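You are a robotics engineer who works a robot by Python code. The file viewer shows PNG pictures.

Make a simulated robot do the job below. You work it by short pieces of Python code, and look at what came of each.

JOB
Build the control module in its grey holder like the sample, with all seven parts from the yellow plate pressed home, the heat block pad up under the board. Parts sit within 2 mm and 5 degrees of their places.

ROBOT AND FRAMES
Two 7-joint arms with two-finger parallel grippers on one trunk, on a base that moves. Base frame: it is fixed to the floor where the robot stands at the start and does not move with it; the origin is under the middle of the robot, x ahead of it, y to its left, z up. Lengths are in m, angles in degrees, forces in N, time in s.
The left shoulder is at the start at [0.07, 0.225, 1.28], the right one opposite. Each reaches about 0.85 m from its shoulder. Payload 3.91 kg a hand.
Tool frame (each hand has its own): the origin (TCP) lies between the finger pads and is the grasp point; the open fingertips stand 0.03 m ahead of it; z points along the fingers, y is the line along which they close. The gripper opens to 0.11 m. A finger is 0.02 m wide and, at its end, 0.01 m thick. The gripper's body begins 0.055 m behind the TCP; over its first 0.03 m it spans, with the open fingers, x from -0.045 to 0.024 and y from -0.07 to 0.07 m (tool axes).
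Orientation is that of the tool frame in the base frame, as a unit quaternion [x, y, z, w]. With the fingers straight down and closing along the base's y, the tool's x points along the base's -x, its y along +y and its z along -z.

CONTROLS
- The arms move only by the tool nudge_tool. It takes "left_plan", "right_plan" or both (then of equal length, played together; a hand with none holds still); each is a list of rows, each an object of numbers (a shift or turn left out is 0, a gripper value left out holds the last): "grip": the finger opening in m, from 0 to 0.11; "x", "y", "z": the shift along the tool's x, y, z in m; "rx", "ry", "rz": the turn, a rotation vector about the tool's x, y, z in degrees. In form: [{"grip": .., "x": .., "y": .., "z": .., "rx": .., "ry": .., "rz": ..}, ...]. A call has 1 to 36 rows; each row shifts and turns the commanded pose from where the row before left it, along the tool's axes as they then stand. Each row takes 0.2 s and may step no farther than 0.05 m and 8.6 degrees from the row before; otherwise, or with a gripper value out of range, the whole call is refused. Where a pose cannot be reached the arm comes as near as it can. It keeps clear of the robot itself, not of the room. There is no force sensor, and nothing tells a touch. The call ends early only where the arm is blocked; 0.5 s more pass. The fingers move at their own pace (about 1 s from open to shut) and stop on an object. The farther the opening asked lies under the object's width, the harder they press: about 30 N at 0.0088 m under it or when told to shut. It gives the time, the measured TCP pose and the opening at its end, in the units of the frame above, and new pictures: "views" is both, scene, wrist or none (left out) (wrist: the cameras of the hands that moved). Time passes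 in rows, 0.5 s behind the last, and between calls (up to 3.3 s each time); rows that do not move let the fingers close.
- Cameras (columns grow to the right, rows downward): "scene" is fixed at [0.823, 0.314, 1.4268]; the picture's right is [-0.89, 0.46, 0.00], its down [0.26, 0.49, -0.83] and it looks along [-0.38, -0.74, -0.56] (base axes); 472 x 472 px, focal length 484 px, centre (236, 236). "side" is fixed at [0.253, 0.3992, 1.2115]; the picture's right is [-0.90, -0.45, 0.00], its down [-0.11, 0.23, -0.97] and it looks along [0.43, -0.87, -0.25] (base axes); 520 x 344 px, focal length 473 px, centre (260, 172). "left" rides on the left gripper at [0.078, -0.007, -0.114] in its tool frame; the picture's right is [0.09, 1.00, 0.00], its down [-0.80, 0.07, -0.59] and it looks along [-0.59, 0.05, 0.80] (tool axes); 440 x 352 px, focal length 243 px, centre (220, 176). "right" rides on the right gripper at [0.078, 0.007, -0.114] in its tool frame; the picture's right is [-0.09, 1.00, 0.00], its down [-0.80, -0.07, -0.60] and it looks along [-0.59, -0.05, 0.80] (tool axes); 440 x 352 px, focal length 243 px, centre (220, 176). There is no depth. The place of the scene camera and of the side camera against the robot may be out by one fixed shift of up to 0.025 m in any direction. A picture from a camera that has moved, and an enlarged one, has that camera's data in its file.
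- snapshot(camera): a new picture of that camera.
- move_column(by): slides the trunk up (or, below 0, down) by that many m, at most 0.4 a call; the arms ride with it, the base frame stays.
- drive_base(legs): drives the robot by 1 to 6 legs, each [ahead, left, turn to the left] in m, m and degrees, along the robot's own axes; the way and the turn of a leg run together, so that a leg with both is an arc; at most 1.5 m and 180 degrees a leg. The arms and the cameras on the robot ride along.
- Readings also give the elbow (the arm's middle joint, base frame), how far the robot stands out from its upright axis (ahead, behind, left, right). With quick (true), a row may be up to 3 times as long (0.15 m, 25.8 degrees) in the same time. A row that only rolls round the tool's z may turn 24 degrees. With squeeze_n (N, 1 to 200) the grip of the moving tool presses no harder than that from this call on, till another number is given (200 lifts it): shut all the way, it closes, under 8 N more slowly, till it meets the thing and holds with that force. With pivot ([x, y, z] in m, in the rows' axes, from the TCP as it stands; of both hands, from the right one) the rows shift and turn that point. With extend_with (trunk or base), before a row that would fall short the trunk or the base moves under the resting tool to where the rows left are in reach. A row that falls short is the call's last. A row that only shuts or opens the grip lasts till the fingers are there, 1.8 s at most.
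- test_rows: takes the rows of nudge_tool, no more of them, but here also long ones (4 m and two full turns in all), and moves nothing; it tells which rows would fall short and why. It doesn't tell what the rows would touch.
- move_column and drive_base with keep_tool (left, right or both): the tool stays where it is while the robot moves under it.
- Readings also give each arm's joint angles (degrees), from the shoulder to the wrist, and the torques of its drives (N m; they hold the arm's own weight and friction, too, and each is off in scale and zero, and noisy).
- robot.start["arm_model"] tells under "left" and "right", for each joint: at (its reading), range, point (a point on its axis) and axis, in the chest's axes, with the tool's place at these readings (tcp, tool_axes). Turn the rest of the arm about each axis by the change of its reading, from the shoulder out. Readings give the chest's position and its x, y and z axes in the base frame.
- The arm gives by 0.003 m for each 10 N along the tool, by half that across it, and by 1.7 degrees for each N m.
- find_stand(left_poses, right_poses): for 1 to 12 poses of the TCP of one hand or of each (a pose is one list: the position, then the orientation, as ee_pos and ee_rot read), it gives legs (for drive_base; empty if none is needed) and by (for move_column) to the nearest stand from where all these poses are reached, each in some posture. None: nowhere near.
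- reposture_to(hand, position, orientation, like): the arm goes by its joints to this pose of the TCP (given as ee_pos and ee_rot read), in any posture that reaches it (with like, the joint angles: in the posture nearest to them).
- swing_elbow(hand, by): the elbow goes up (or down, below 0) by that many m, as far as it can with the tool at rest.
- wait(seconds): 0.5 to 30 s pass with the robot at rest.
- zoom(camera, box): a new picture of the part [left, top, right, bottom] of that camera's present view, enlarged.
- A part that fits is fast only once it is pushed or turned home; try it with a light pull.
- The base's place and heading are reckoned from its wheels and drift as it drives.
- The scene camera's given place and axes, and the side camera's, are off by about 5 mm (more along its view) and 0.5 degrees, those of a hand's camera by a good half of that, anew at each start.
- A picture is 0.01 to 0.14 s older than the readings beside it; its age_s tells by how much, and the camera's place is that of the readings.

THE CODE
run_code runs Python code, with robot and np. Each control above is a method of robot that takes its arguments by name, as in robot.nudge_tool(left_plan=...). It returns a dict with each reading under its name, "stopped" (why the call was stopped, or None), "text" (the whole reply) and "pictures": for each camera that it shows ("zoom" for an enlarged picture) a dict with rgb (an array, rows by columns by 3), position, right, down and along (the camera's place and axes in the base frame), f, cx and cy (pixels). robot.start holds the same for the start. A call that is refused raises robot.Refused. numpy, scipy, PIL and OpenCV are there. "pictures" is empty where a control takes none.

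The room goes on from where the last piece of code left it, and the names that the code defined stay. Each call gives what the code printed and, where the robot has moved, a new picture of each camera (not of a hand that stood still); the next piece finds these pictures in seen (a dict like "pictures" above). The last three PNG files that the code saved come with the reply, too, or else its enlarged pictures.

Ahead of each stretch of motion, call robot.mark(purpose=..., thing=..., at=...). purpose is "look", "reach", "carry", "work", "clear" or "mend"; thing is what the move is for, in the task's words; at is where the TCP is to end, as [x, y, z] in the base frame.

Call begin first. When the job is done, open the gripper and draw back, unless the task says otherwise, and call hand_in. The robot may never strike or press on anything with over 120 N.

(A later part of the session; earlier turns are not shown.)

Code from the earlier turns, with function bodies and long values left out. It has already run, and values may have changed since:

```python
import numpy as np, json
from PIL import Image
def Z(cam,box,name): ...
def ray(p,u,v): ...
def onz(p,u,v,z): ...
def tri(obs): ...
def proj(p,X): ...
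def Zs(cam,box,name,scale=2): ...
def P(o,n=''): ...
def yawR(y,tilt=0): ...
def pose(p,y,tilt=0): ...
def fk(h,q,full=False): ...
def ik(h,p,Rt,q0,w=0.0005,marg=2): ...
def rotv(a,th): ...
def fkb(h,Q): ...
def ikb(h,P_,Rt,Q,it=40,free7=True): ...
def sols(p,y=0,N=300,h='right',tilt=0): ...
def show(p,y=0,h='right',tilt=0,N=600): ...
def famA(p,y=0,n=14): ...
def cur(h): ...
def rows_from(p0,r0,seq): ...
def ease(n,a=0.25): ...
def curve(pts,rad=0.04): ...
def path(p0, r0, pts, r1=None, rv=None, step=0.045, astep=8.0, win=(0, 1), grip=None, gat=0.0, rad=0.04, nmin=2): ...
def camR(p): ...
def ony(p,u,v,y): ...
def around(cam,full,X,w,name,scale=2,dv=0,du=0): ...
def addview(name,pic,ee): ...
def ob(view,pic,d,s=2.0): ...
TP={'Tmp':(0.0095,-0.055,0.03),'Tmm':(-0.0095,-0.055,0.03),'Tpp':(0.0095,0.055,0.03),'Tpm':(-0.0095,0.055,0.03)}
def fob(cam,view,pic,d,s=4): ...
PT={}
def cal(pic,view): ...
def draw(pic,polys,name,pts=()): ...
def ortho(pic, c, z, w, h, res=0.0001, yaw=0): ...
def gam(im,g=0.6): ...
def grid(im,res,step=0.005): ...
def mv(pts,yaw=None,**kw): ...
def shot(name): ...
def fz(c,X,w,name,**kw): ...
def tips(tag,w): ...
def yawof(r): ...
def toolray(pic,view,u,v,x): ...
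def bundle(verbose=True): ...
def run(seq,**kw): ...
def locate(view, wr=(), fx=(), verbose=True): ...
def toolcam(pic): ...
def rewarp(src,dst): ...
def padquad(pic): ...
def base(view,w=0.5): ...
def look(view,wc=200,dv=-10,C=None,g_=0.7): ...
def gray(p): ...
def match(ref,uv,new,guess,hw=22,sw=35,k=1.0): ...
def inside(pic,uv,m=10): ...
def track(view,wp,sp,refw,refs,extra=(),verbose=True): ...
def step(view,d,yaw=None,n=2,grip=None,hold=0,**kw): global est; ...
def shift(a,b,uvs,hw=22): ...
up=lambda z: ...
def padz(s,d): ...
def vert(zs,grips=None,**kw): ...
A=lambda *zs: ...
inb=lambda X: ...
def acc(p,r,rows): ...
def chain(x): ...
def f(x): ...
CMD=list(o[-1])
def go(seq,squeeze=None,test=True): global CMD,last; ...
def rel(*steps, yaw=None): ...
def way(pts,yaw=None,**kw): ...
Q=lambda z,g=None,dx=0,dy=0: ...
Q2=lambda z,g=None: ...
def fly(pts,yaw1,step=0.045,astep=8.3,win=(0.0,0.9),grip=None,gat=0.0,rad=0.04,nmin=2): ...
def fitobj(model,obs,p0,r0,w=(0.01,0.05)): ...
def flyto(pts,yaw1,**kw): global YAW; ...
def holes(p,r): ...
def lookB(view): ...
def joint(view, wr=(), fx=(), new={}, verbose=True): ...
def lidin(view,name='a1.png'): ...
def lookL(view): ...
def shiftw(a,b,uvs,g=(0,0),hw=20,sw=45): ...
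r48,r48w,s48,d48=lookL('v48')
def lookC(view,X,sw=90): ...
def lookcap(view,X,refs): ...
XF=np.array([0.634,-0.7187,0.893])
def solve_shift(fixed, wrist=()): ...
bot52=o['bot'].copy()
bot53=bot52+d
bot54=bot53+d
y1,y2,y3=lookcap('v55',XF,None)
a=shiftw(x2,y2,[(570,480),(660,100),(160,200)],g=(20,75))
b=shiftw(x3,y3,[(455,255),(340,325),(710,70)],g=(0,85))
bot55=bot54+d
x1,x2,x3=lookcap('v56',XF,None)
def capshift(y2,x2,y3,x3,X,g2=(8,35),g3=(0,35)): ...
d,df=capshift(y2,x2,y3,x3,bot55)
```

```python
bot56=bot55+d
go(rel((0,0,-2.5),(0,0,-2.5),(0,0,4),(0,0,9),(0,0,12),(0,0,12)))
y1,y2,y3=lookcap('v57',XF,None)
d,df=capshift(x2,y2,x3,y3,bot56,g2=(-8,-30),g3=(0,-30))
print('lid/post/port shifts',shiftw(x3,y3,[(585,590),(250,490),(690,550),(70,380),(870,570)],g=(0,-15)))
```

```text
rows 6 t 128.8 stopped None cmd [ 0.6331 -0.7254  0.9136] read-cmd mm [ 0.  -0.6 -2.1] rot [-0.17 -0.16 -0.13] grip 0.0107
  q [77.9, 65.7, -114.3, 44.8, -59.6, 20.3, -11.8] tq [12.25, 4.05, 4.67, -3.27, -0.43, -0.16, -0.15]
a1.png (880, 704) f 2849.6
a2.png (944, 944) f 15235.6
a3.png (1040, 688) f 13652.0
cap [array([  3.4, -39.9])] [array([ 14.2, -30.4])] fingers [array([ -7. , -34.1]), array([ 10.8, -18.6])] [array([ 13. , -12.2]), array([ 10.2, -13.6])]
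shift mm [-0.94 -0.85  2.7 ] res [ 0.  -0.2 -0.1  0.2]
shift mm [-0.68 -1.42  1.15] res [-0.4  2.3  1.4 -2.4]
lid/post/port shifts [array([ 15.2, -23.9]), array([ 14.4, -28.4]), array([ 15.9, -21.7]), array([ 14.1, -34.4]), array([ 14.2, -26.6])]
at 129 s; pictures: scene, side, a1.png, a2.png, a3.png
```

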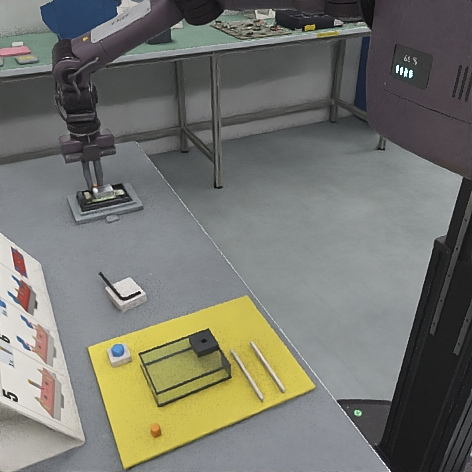

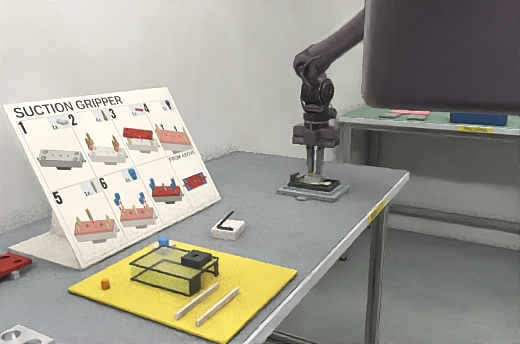

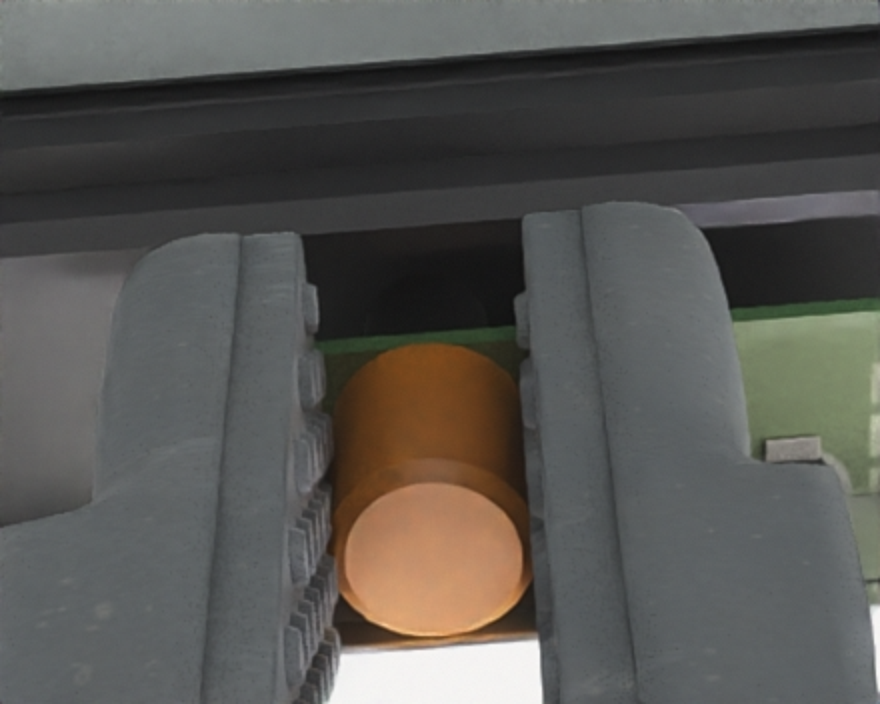

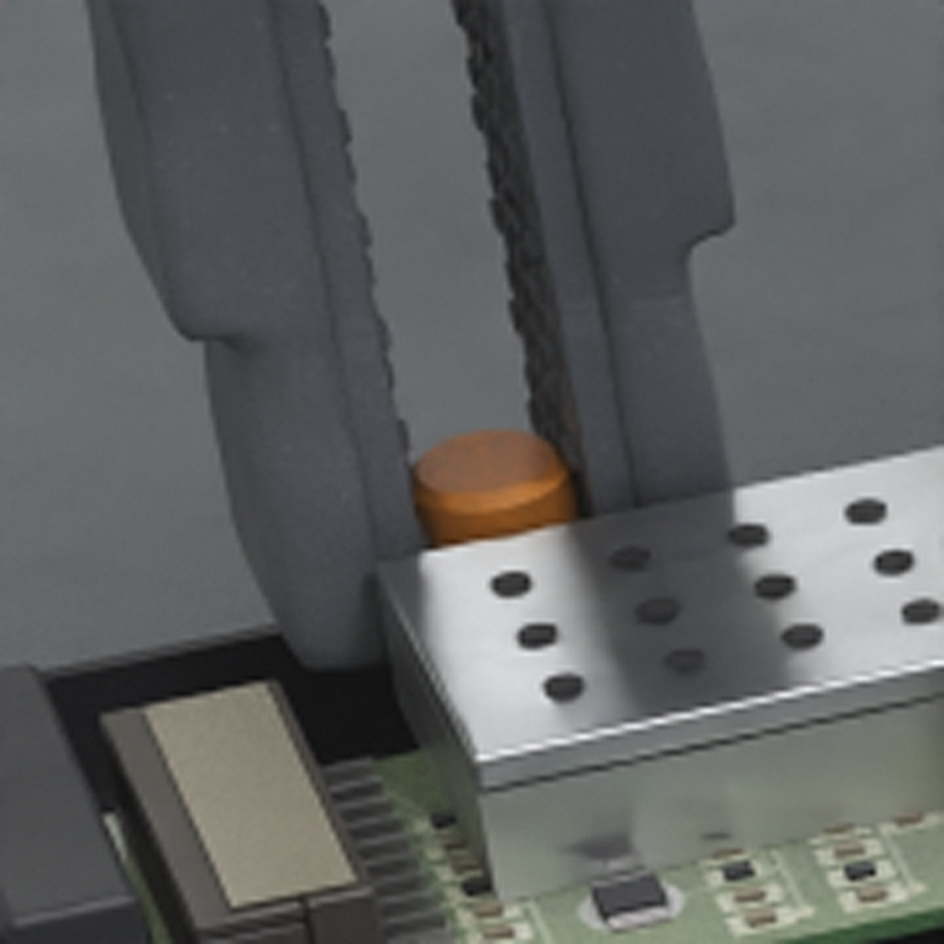

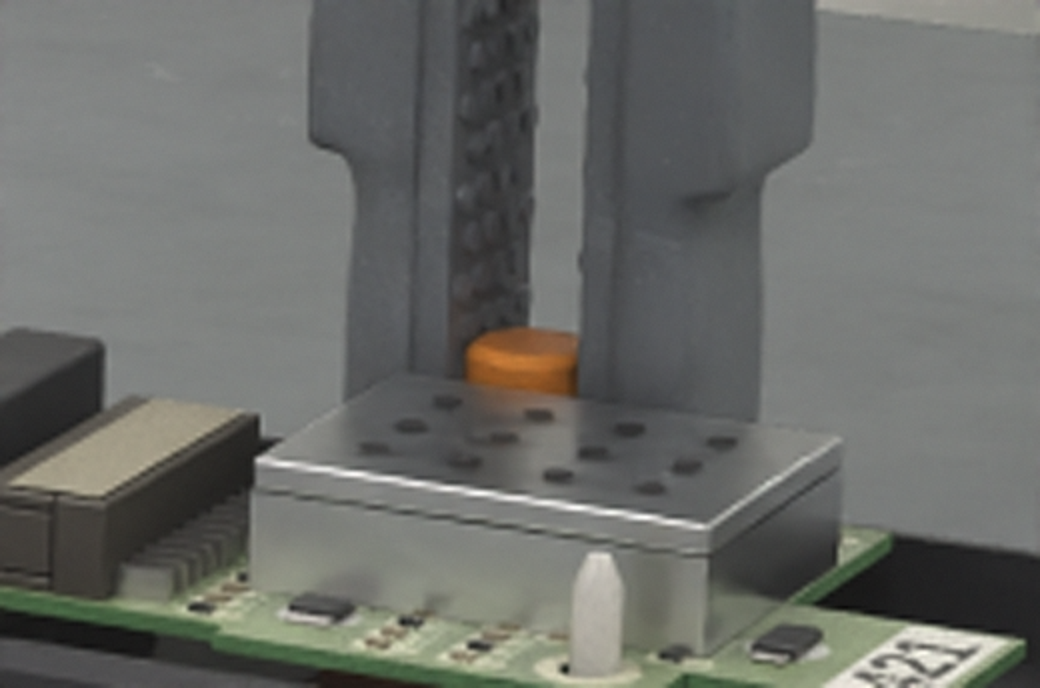

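```python
go(rel((0.3,0.3,-3),(0.3,0.3,-6),(0.3,0.3,-6),(0.3,0.3,-4)))
robot.mark(purpose='clear',thing='first orange cap',at=[0.634,-0.724,0.935])
go(rel((0,0,0,0.016),(0,0,4),(0,0,14),(0,0,26,0.026)))
r58,rw58,s58,d58=lookL('v58')
print('scene',shift(s48,s58,[(472,472),(300,520),(600,420)]),'side',shift(d48,d58,[(520,400),(330,380),(700,380)]))
```

```text
rows 4 t 129.8 stopped None cmd [ 0.6334 -0.7251  0.9096] read-cmd mm [ 0.3 -1.2  0.1] rot [-0.16  0.17  0.03] grip 0.0107
  q [77.3, 64.8, -114.4, 43.7, -59.5, 20.9, -11.8] tq [12.81, 3.27, 4.08, -2.27, -0.3, 0.09, -0.19]
rows 4 t 131.4 stopped None cmd [ 0.6334 -0.7251  0.9356] read-cmd mm [-0.3  1.1 -0.9] rot [0.   0.16 0.03] grip 0.026
  q [81.7, 67.4, -113.9, 46.9, -63.6, 18.5, -13.1] tq [12.1, 1.4, 4.97, -3.17, -0.07, -0.02, -0.18]
a0.png (880, 704) f 1424.8
a0.png (880, 704) f 712.4
a0.png (944, 944) f 10157.0
a0.png (1040, 688) f 10910.2
scene [array([ 0.5, -0.9]), array([ 7.1, -6.2]), array([ 9.4, -1.7])] side [array([-6.6,  0.1]), array([-3. ,  0.2]), array([11.2, -0.8])]
at 131 s; pictures: scene, right, side, a1.png, a2.png, a3.png
```

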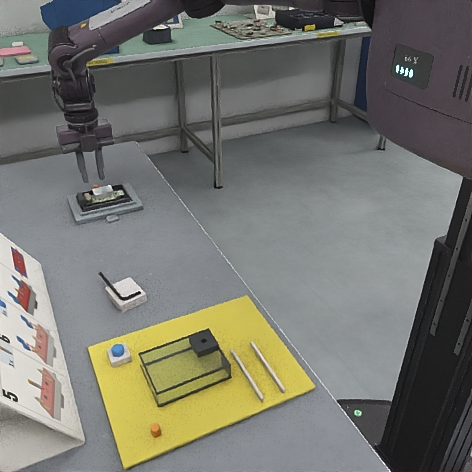

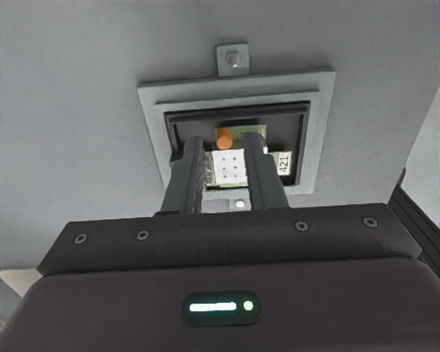

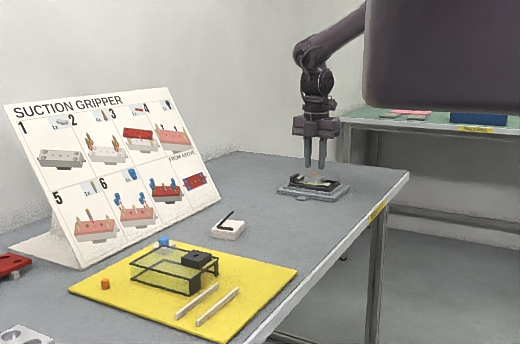

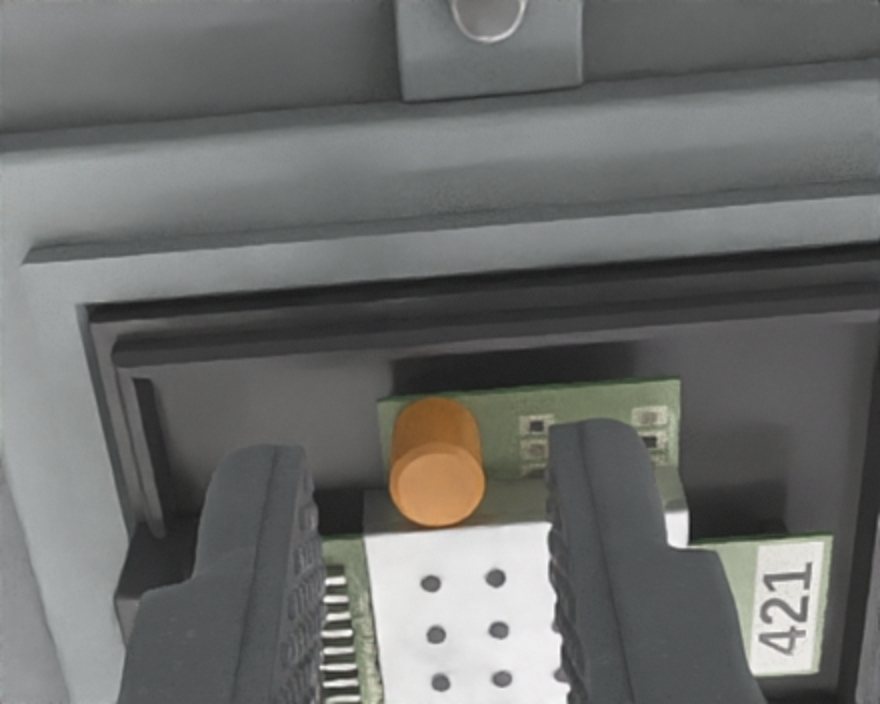

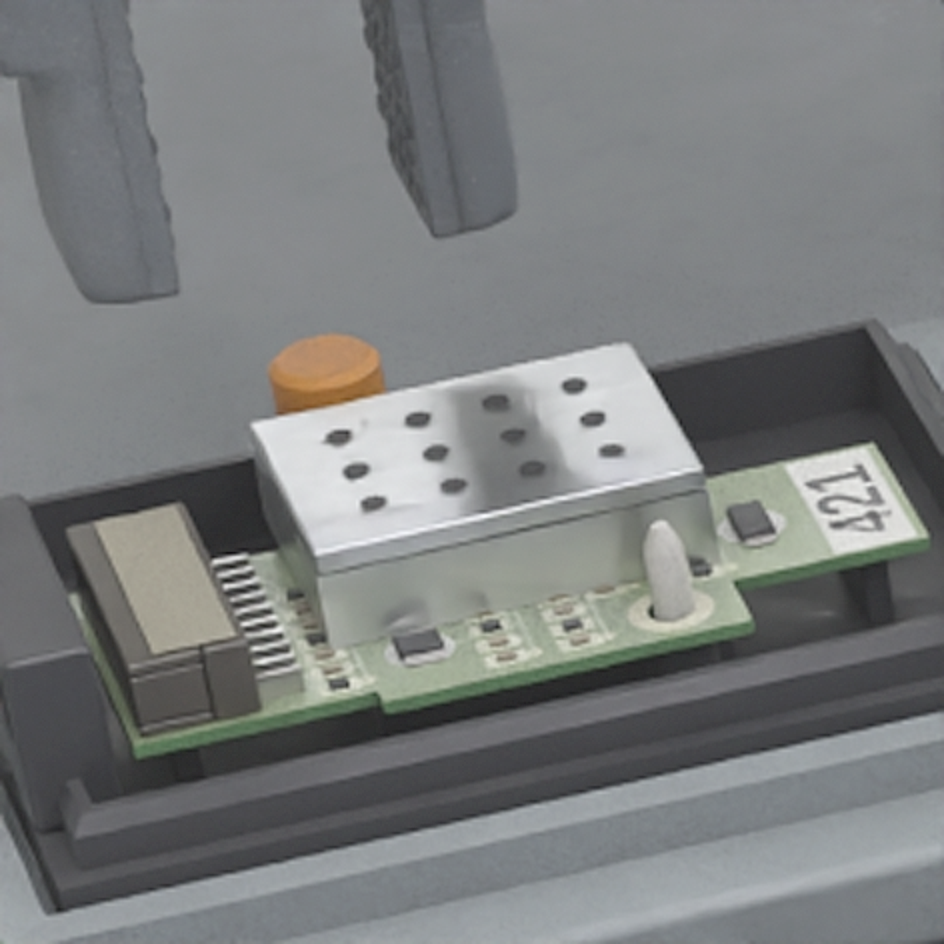

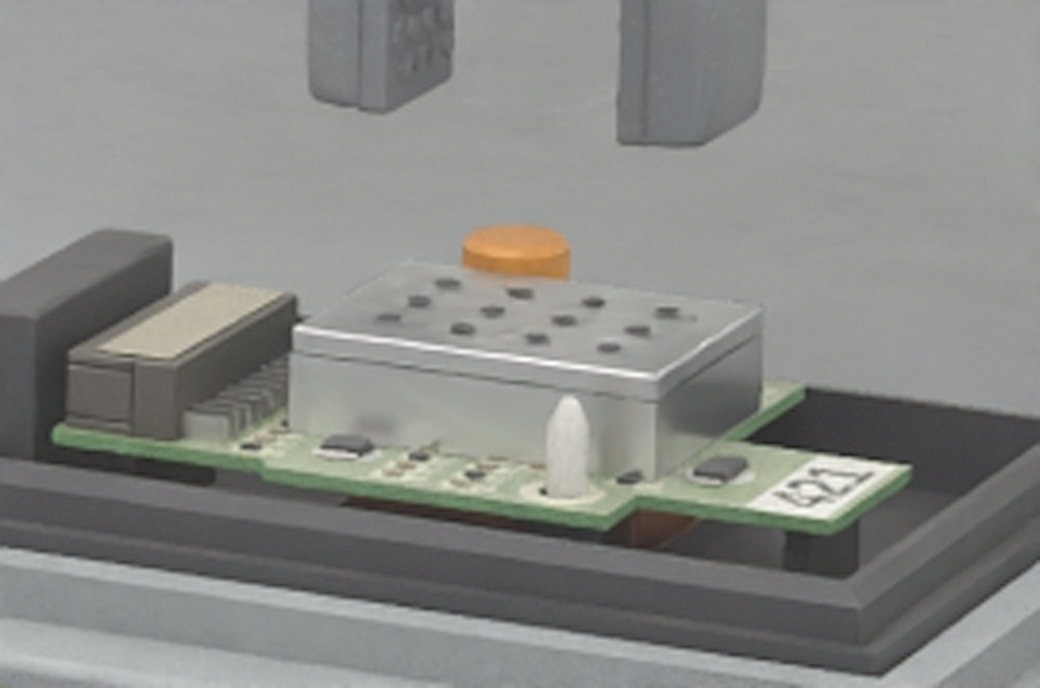

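```python
a=shift(s48,s58,[(660,530),(875,450),(135,745),(320,560),(870,325),(55,905),(75,650)],hw=25);b=shift(d48,d58,[(570,405),(905,470),(60,435),(655,380),(160,240),(860,600),(875,670)],hw=25)
print(a);print(b)
P([(s58,326,361),(d58,517,239)],'capF top')
P([(s58,658,521),(d58,571,396)],'tN')
c2=fz('scene',PT['cap1'],30,'a2.png');c3=fz('side',PT['cap1'],36,'a3.png')
print(proj(c2,PT['cap1']),proj(c3,PT['cap1']))
```

```text
[array([ 8.5, -1. ]), array([ 9.2, -1.3]), array([10.8, -1.9]), array([10.1, -2.3]), array([ 8.7, -1. ]), array([ 0.5, -0.2]), array([ 8.9, -1.6])]
[array([8.2, 1.8]), array([8.4, 1.3]), array([7.7, 1.3]), array([9.6, 0.8]), array([7.2, 1.1]), array([8.3, 1.8]), array([0.3, 0.3])]
capF top [ 0.633  -0.7183  0.8901] [0.1 0.1]
tN [ 0.6099 -0.6712  0.8867] [0.1 0.1]
a2.png (944, 944) f 15235.6
a3.png (1040, 688) f 13652.0
[473.3402 471.7914] [519.5905 343.2492]
at 131 s; pictures: a2.png, a3.png
```

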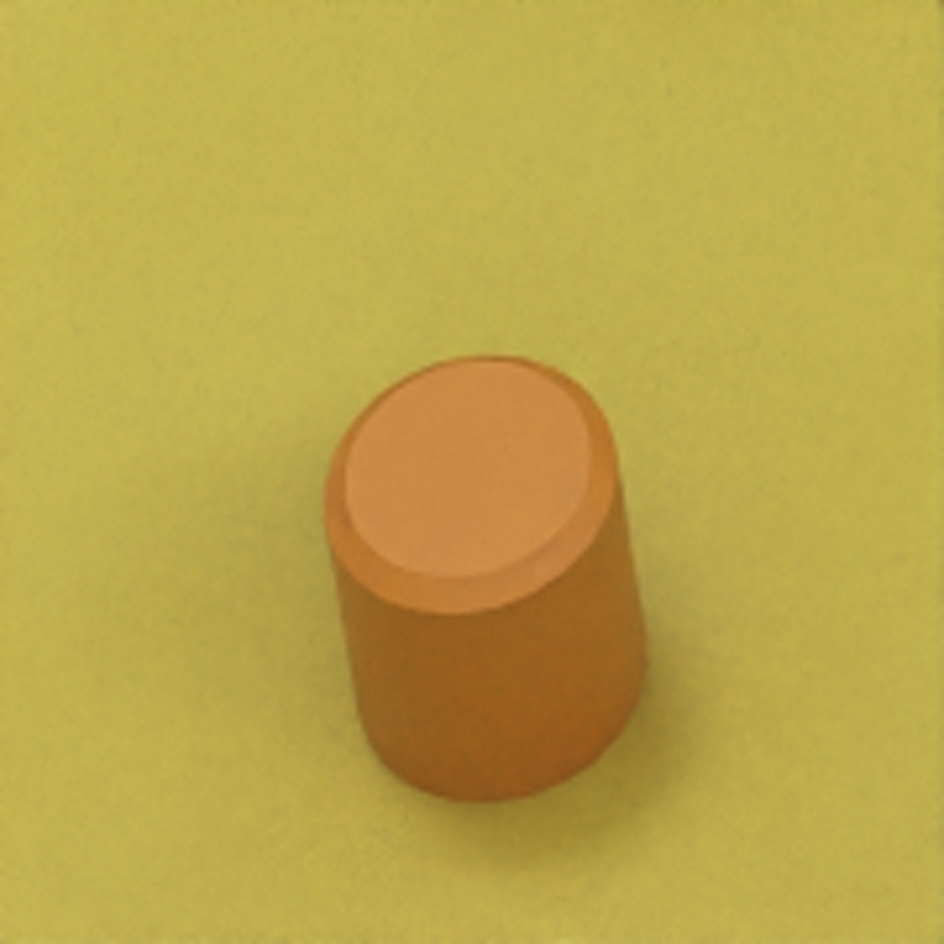

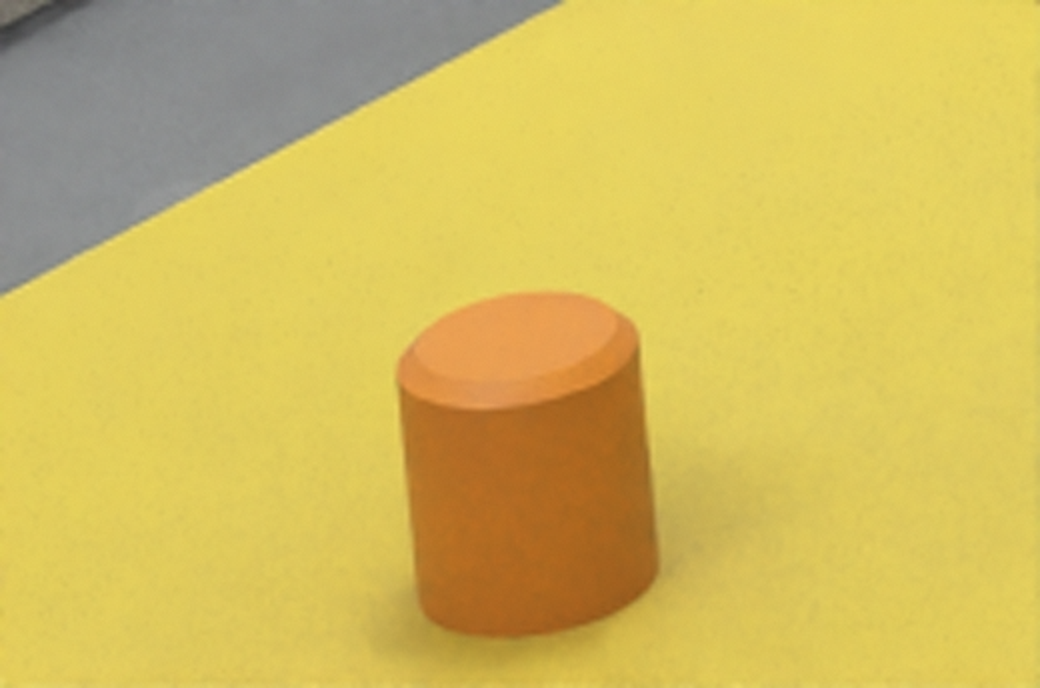

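```python
dT=solve_shift([(s58,PT['tN'],(8.8,-1.2)),(d58,PT['tN'],(8.1,1.5))]);dT[2]=0
TRAYPTS=['tF','tN','footF','footN','gA','gB','gC','gD','tab1','tab2','m_pm','m_pp','m_mm','m_mp','m_p0','m_m0','Lpm','Lpp','Lmm','Lmp','Qpm','Qmm','Qpp','Qmp']
for n in TRAYPTS: PT[n]=np.array(PT[n])+dT
print(PT['tN'],PT['tF'])
PT['cap1']=P([(c2,469,468),(c3,516,337)],'cap1')
tg=PT['cap1']-yawR(88).apply([0.0050,0,0]);tg[2]=0.8945
print(tg)
robot.mark(purpose='reach',thing='second orange cap',at=[float(tg[0]),float(tg[1]),0.8935])
cm=tg+[-0.0005,0,0]
flyto([(0.640,-0.690,0.970),(cm[0],cm[1]-0.02,0.970),(cm[0],cm[1],0.925),(cm[0],cm[1],0.8965)],88.0,tail=[(0,0,0)])
r59,s59,d59=lookC('v59',PT['cap1']+[0,0,0.015],sw=110)
```

```text
shift mm [-0.93  0.09 -0.04] res [ 0.  -0.2 -0.1  0.1]
[ 0.6099 -0.6708  0.8865] [ 0.6332 -0.7186  0.8865]
cap1 [ 0.7277 -0.0731  0.871 ] [0. 0.]
[ 0.7279 -0.0681  0.8945]
rows 21 t 136.5 stopped None cmd [ 0.7274 -0.0681  0.8965] read-cmd mm [-1.6 -0.2 -0.7] rot [-0.16  0.16 -0.11] grip 0.026
  q [79.2, -0.7, -111.0, 56.9, -66.5, 1.8, 62.2] tq [18.71, -1.48, 6.62, -0.53, -0.03, -0.08, -0.11]
a1.png (880, 704) f 1943.0
a2.png (944, 944) f 4155.2
a3.png (1040, 688) f 8189.6
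at 137 s; pictures: scene, right, side, a1.png, a2.png, a3.png
```

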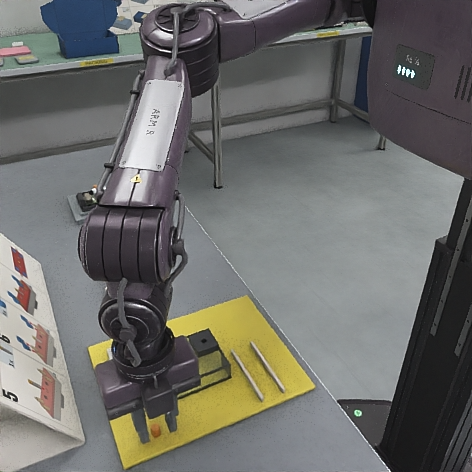

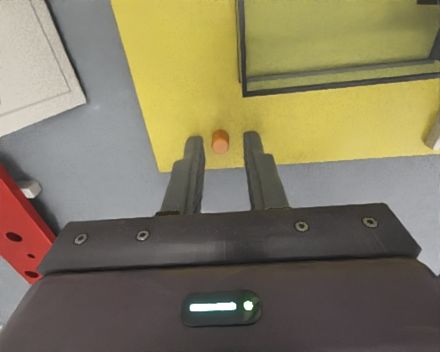

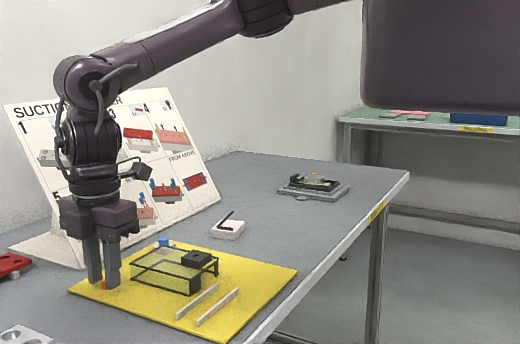

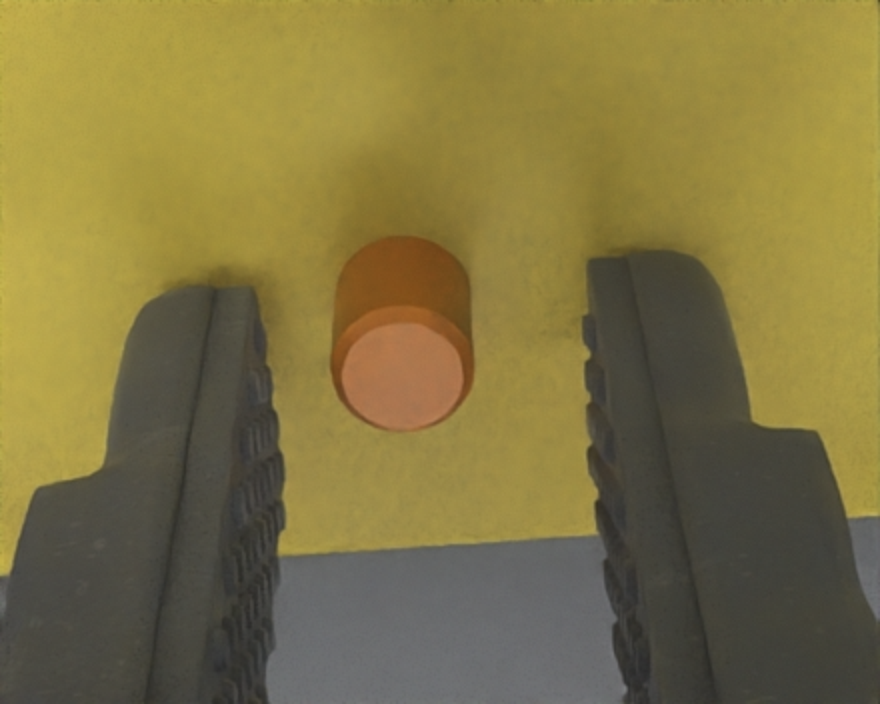

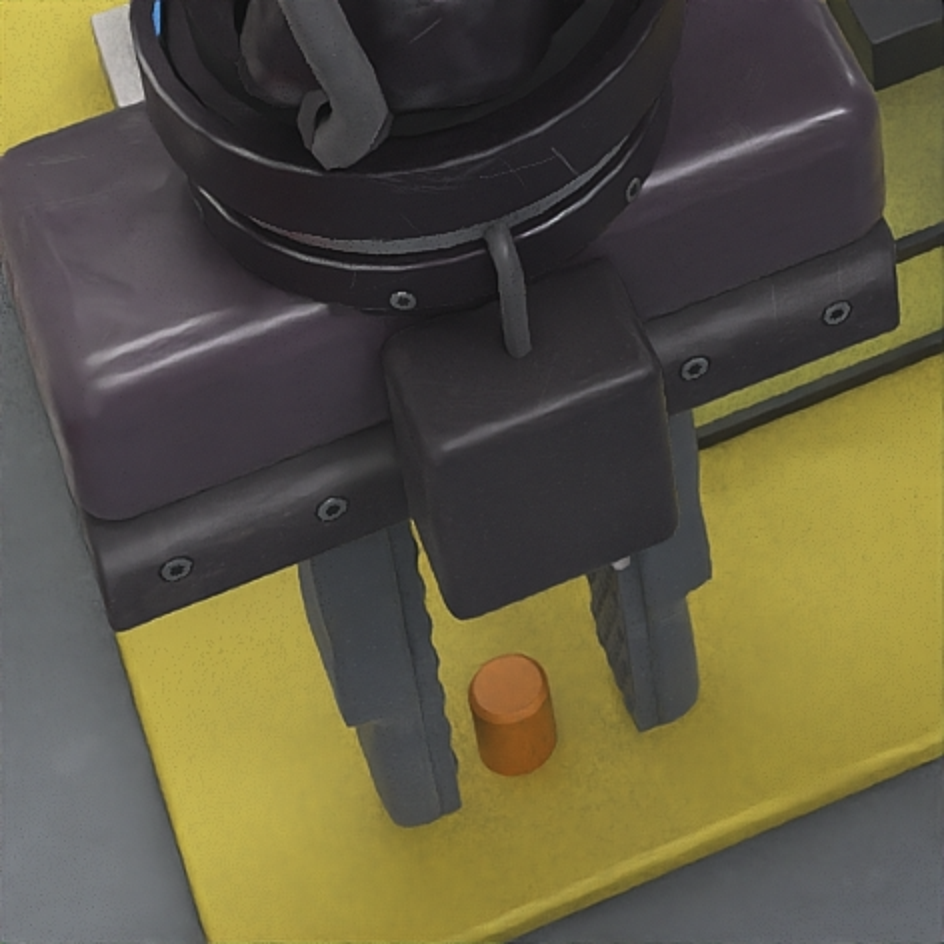

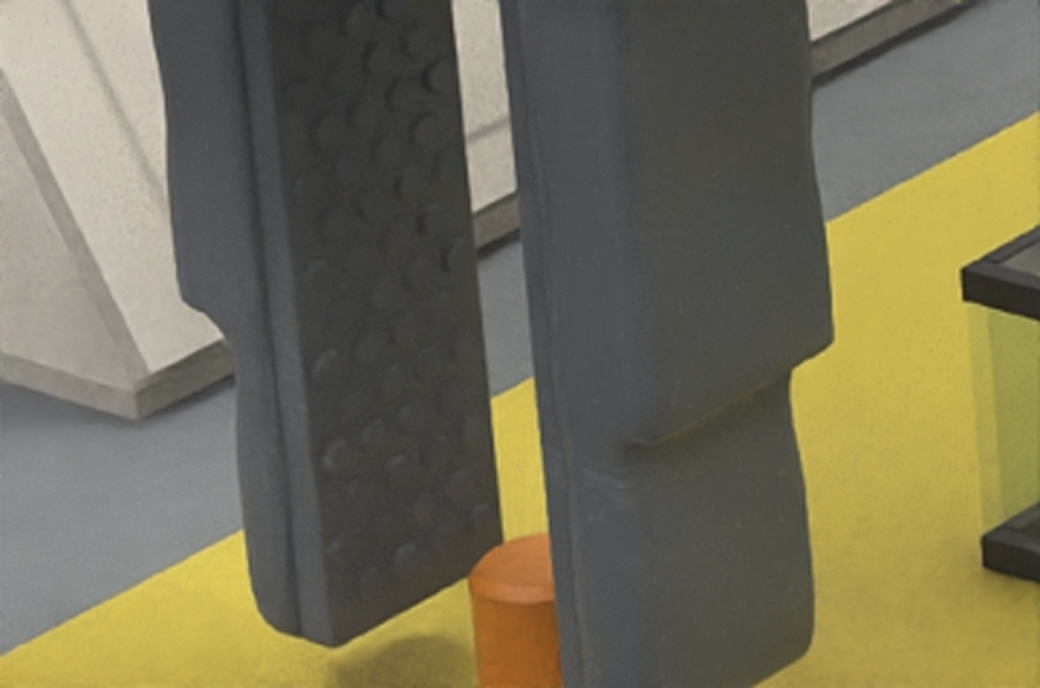

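```python
p,r=locate('v59',[(r59,{'cap1':(402,375)})],[(s59,{'Ua':(176,569),'Ub':(331,509),'Uc':(694,368),'Ud':(836,313)})])
print('cap in tool',r.inv().apply(PT['cap1']-p)*1000,'true-cmd',(p-CMD[0])*1000)
```

```text
v59 TCP [ 0.7259 -0.0697  0.8954] yaw 87.68 z [-0.0016 -0.0005 -1.    ] res [ 0.5 -0.  -0.4 -0.1  0.3 -0.3  0.   0.3  0.4  0.2 -0.1 -1.3  0.3  0.2  0.7  0.4] sd mm [0.18 0.23 0.36]
cap in tool [ 3.3312 -2.0029 24.3862] true-cmd [-1.5015 -1.5746 -1.0884]
at 137 s; pictures: none, as the robot has not moved
```

```python
go(rel((1.2,1.4,-2.2),(1.2,1.4,-2.2),(1.2,1.4,-2.2,0.0),(1.2,1.4,-2.2)))
r60,s60,d60=lookC('v60',PT['cap1']+[0,0,0.015],sw=110)
```

```text
rows 4 t 137.9 stopped None cmd [ 0.7286 -0.0667  0.8943] read-cmd mm [-0.6 -1.6  0. ] rot [-0.08  0.08  0.22] grip 0.011
  q [79.0, -1.4, -111.3, 55.6, -66.4, 2.3, 61.4] tq [18.74, -2.3, 6.42, -0.58, -0.06, -0.1, -0.12]
a1.png (880, 704) f 1943.0
a2.png (944, 944) f 4155.2
a3.png (1040, 688) f 8189.6
at 138 s; pictures: scene, right, side, a1.png, a2.png, a3.png
```

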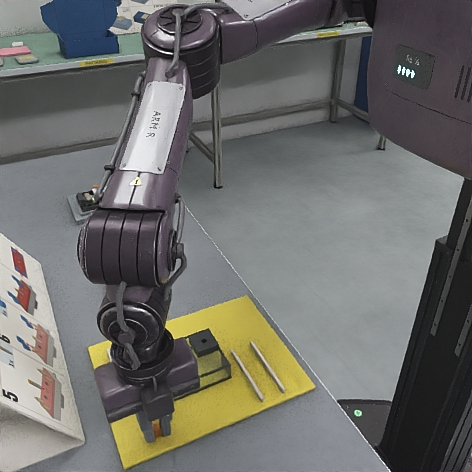

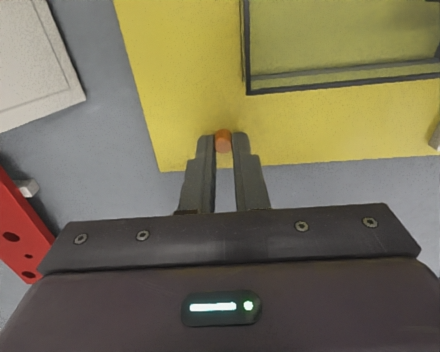

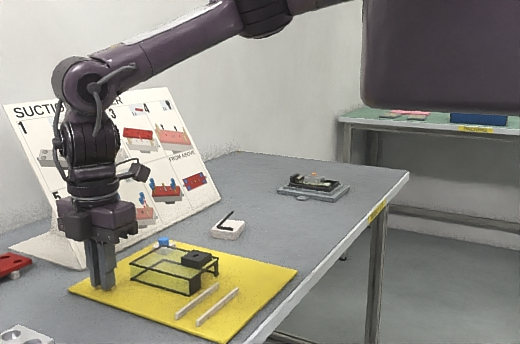

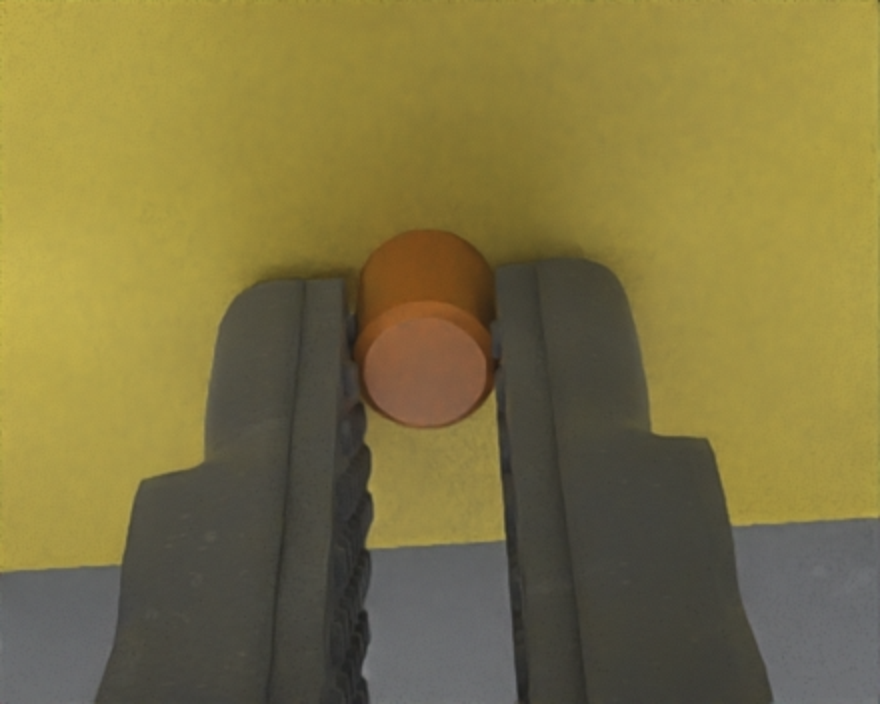

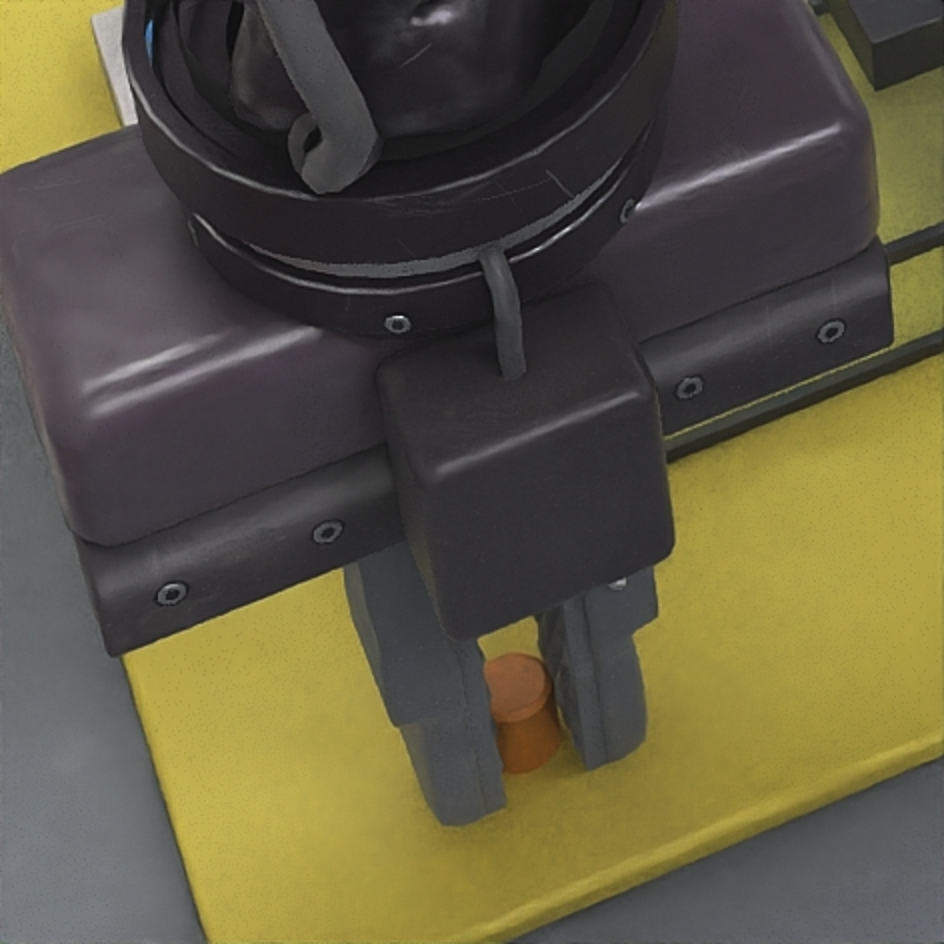

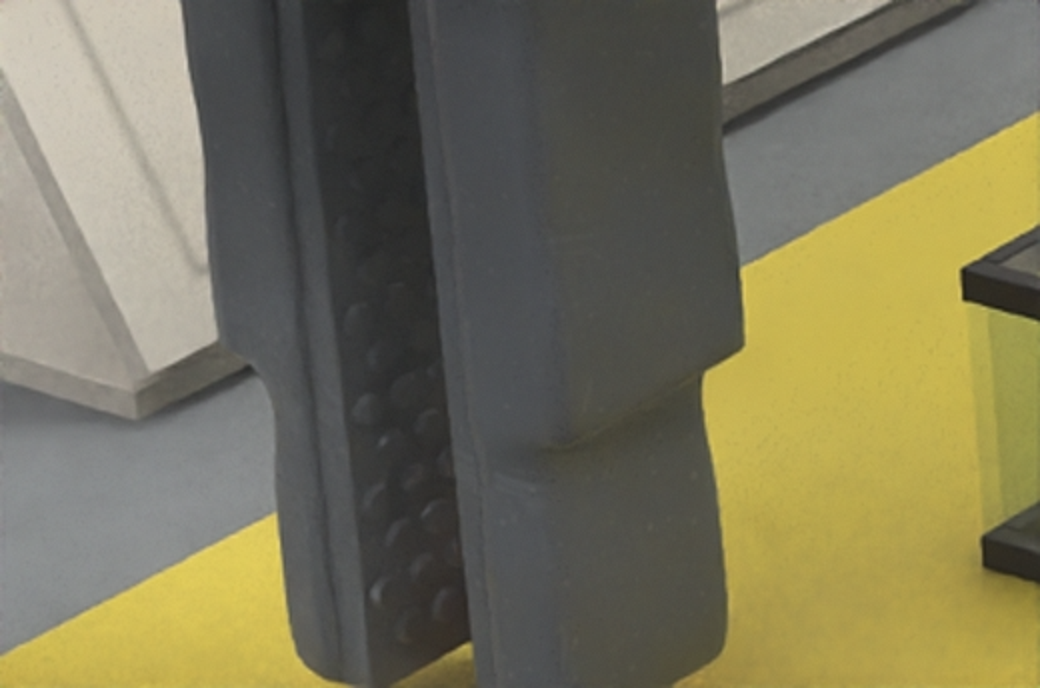

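```python
PT['cap1b']=onz(s60,517,682,0.871);print(PT['cap1b'])
p,r=locate('v60',[(r60,{'cap1b':(425,370)})],[(s60,{'Ua':(171,594),'Ub':(327,532),'Uc':(689,387),'Ud':(831,331)})])
TP['cap']=r.inv().apply(PT['cap1b']-p)
print('cap in tool',TP['cap']*1000,'true-cmd',(p-CMD[0])*1000)
```

```text
[ 0.7264 -0.0729  0.871 ]
v60 TCP [ 0.7271 -0.0683  0.8936] yaw 88.07 z [-0.0068 -0.0014 -1.    ] res [ 1.8 -0.   0.2 -0.2  0.1 -0.2  0.2  0.4  0.3 -0.  -0.4 -0.6  0.1  0.2  1.4 -0. ] sd mm [0.21 0.23 0.36]
cap in tool [ 4.5947  0.3978 22.5935] true-cmd [-1.5102 -1.6011 -0.7174]
at 138 s; pictures: none, as the robot has not moved
```

```python
robot.mark(purpose='carry',thing='second orange cap',at=[0.6101,-0.6662,0.912])
x,y=CMD[0][:2]
flyto([(x,y,0.925),(x-0.012,y-0.05,0.965),(0.6088,-0.6684,0.962),(0.6088,-0.6684,0.9262)],87.7,tail=[(0,0,0)])
r61,s61,d61=look('v61')
XN=np.array([0.610,-0.6708,0.890])
z1=cal(Zs('right',[195,115,255,175],'a1.png'),'v61')
z2=fz('scene',XN,30,'a0.png');z3=fz('side',XN,36,'a3.png')
Image.fromarray(r61['rgb']).save('b1.png');Image.fromarray(z2['rgb']).save('b2.png');Image.fromarray(z3['rgb']).save('b3.png')
```

```text
rows 19 t 142.6 stopped None cmd [ 0.6088 -0.6684  0.9262] read-cmd mm [ 0.5 -2.6  2.7] rot [ 0.08 -0.08 -0.13] grip 0.011
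  q [88.2, 76.5, -119.0, 69.2, -60.4, 10.0, -2.2] tq [10.66, 0.45, 6.78, -1.59, -0.06, -0.12, -0.16]
a1.png (880, 704) f 1068.6
a2.png (944, 944) f 5785.6
a3.png (1040, 688) f 5644.6
a1.png (880, 704) f 2849.6
a0.png (944, 944) f 15235.6
a3.png (1040, 688) f 13652.0
at 143 s; pictures: scene, right, side, b1.png, b2.png, b3.png
```

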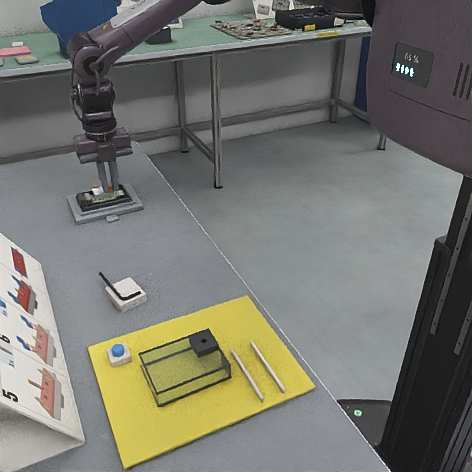

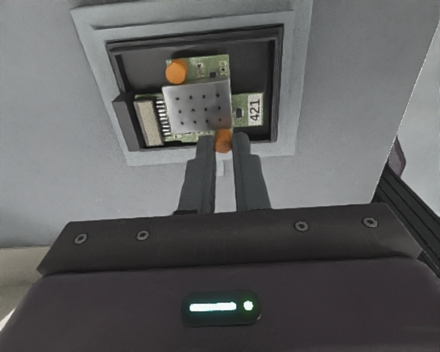

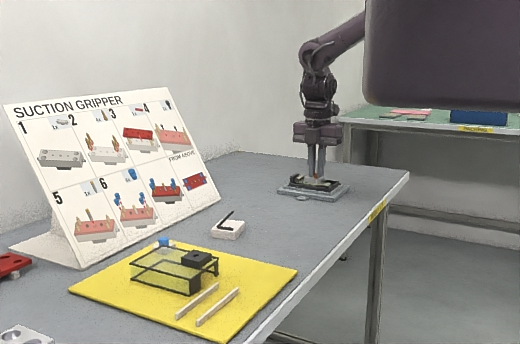

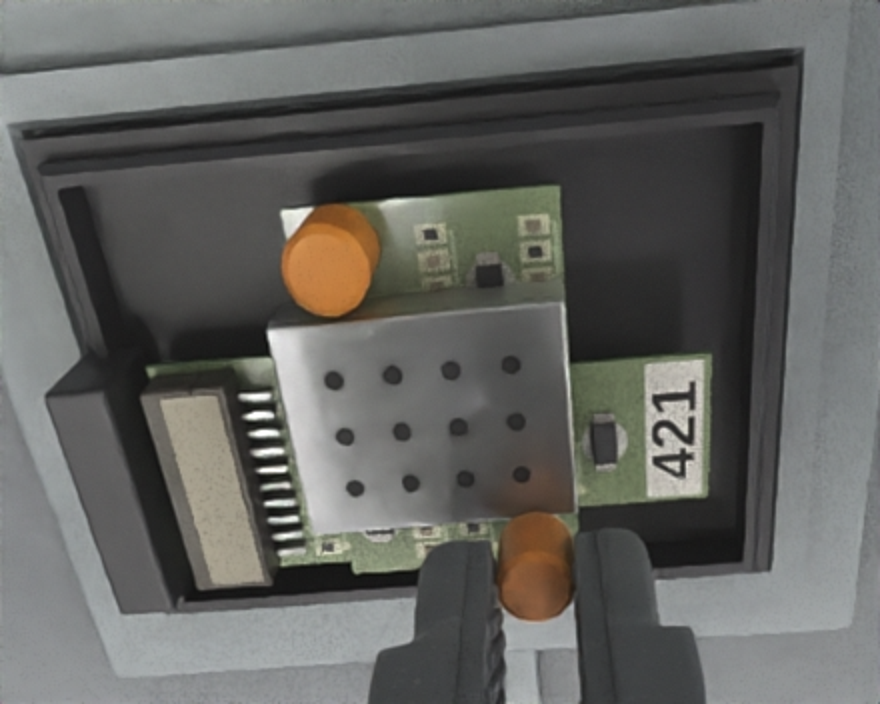

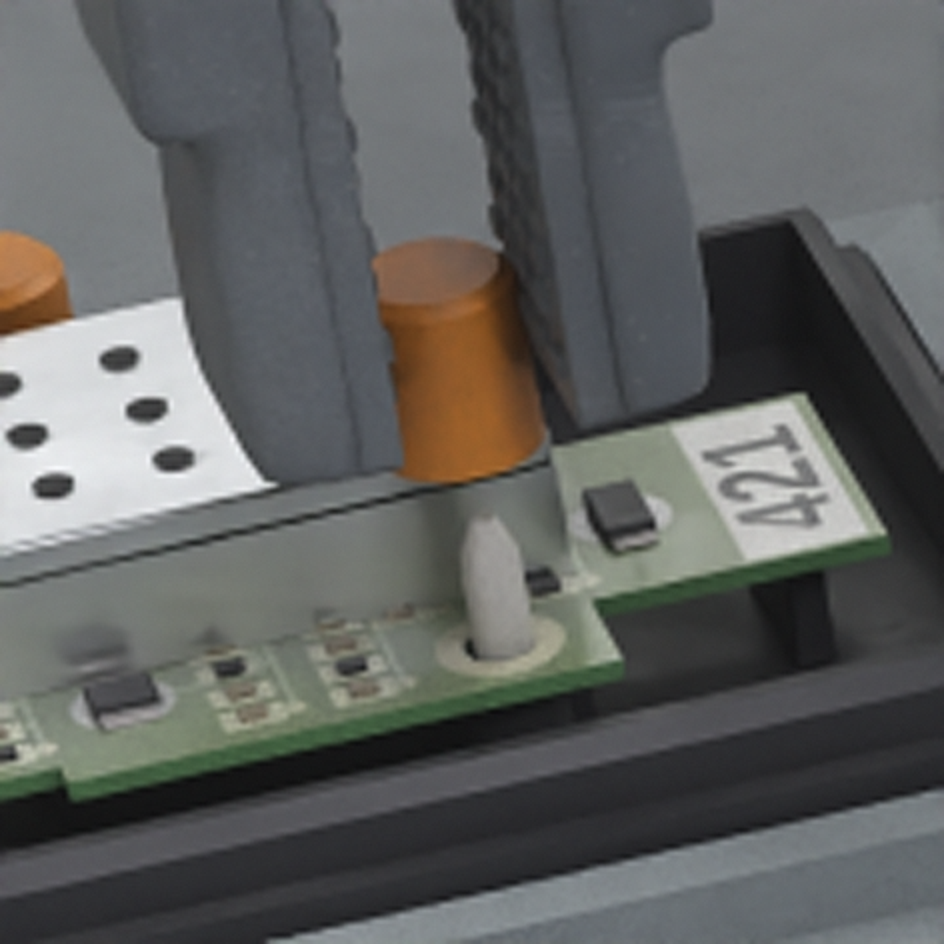

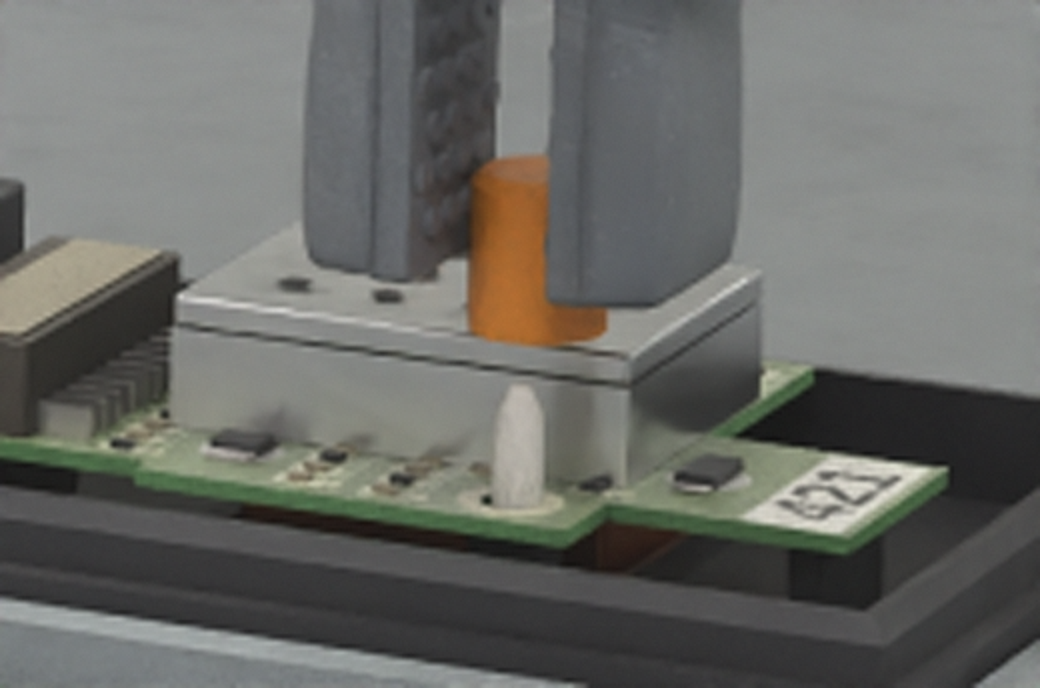

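```python
wr={'Imm':(804,48),'Ipm':(9,125),'Imp':(770,571),'gB':(559,185),'gC':(280,209),'tab1':(711,354),'tab2':(708,496),'m_pm':(334,380),'m_pp':(355,488),'m_mm':(511,364),'m_mp':(522,474)}
p,r,o=joint('v61',[(r61,wr)],[],dict(top=[(r61,535,591),(z2,435,271),(z3,538,170)],bot=[(z2,465,441),(z3,538,328)]))
tN=P([(z2,484,517),(z3,520,385)],'tN')
print(r.inv().apply(o['top']-p)*1000,r.inv().apply(o['bot']-p)*1000)
print('cap-post mm',(o['top']-PT['tN'])*1000,(o['bot']-PT['tN'])*1000,(o['bot']-tN)*1000)
Image.fromarray(z1['rgb']).save('a1.png')
```

```text
v61 TCP [ 0.6098 -0.6704  0.928 ] yaw 87.50 z [ 0.0037 -0.002  -1.    ] true-cmd [ 1.  -2.   1.8] res [-0.4  0.7 -0.2  0.4  0.3  0.4 -0.1 -1.   0.3 -0.  -0.1 -0.2  0.1 -0.4  0.  -0.  -0.  -0.1 -0.2 -0.1 -0.4 -0.1  0.4  0.3 -1.2  0.2  0.8  0.2 -0.   0.2  0.1
 -0.2  0.3  0.1 -0.   0.1 -0.2  0.3]
   top [ 0.6099 -0.6744  0.9045]
   bot [ 0.6096 -0.674   0.8908]
tN [ 0.6098 -0.6705  0.8865] [0. 0.]
[ 3.8603 -0.1495 23.4407] [ 3.5096  0.2495 37.1422]
cap-post mm [-0.0113 -3.563  18.0644] [-0.3438 -3.2232  4.3609] [-0.2866 -3.5466  4.2945]
at 143 s; pictures: a1.png
```

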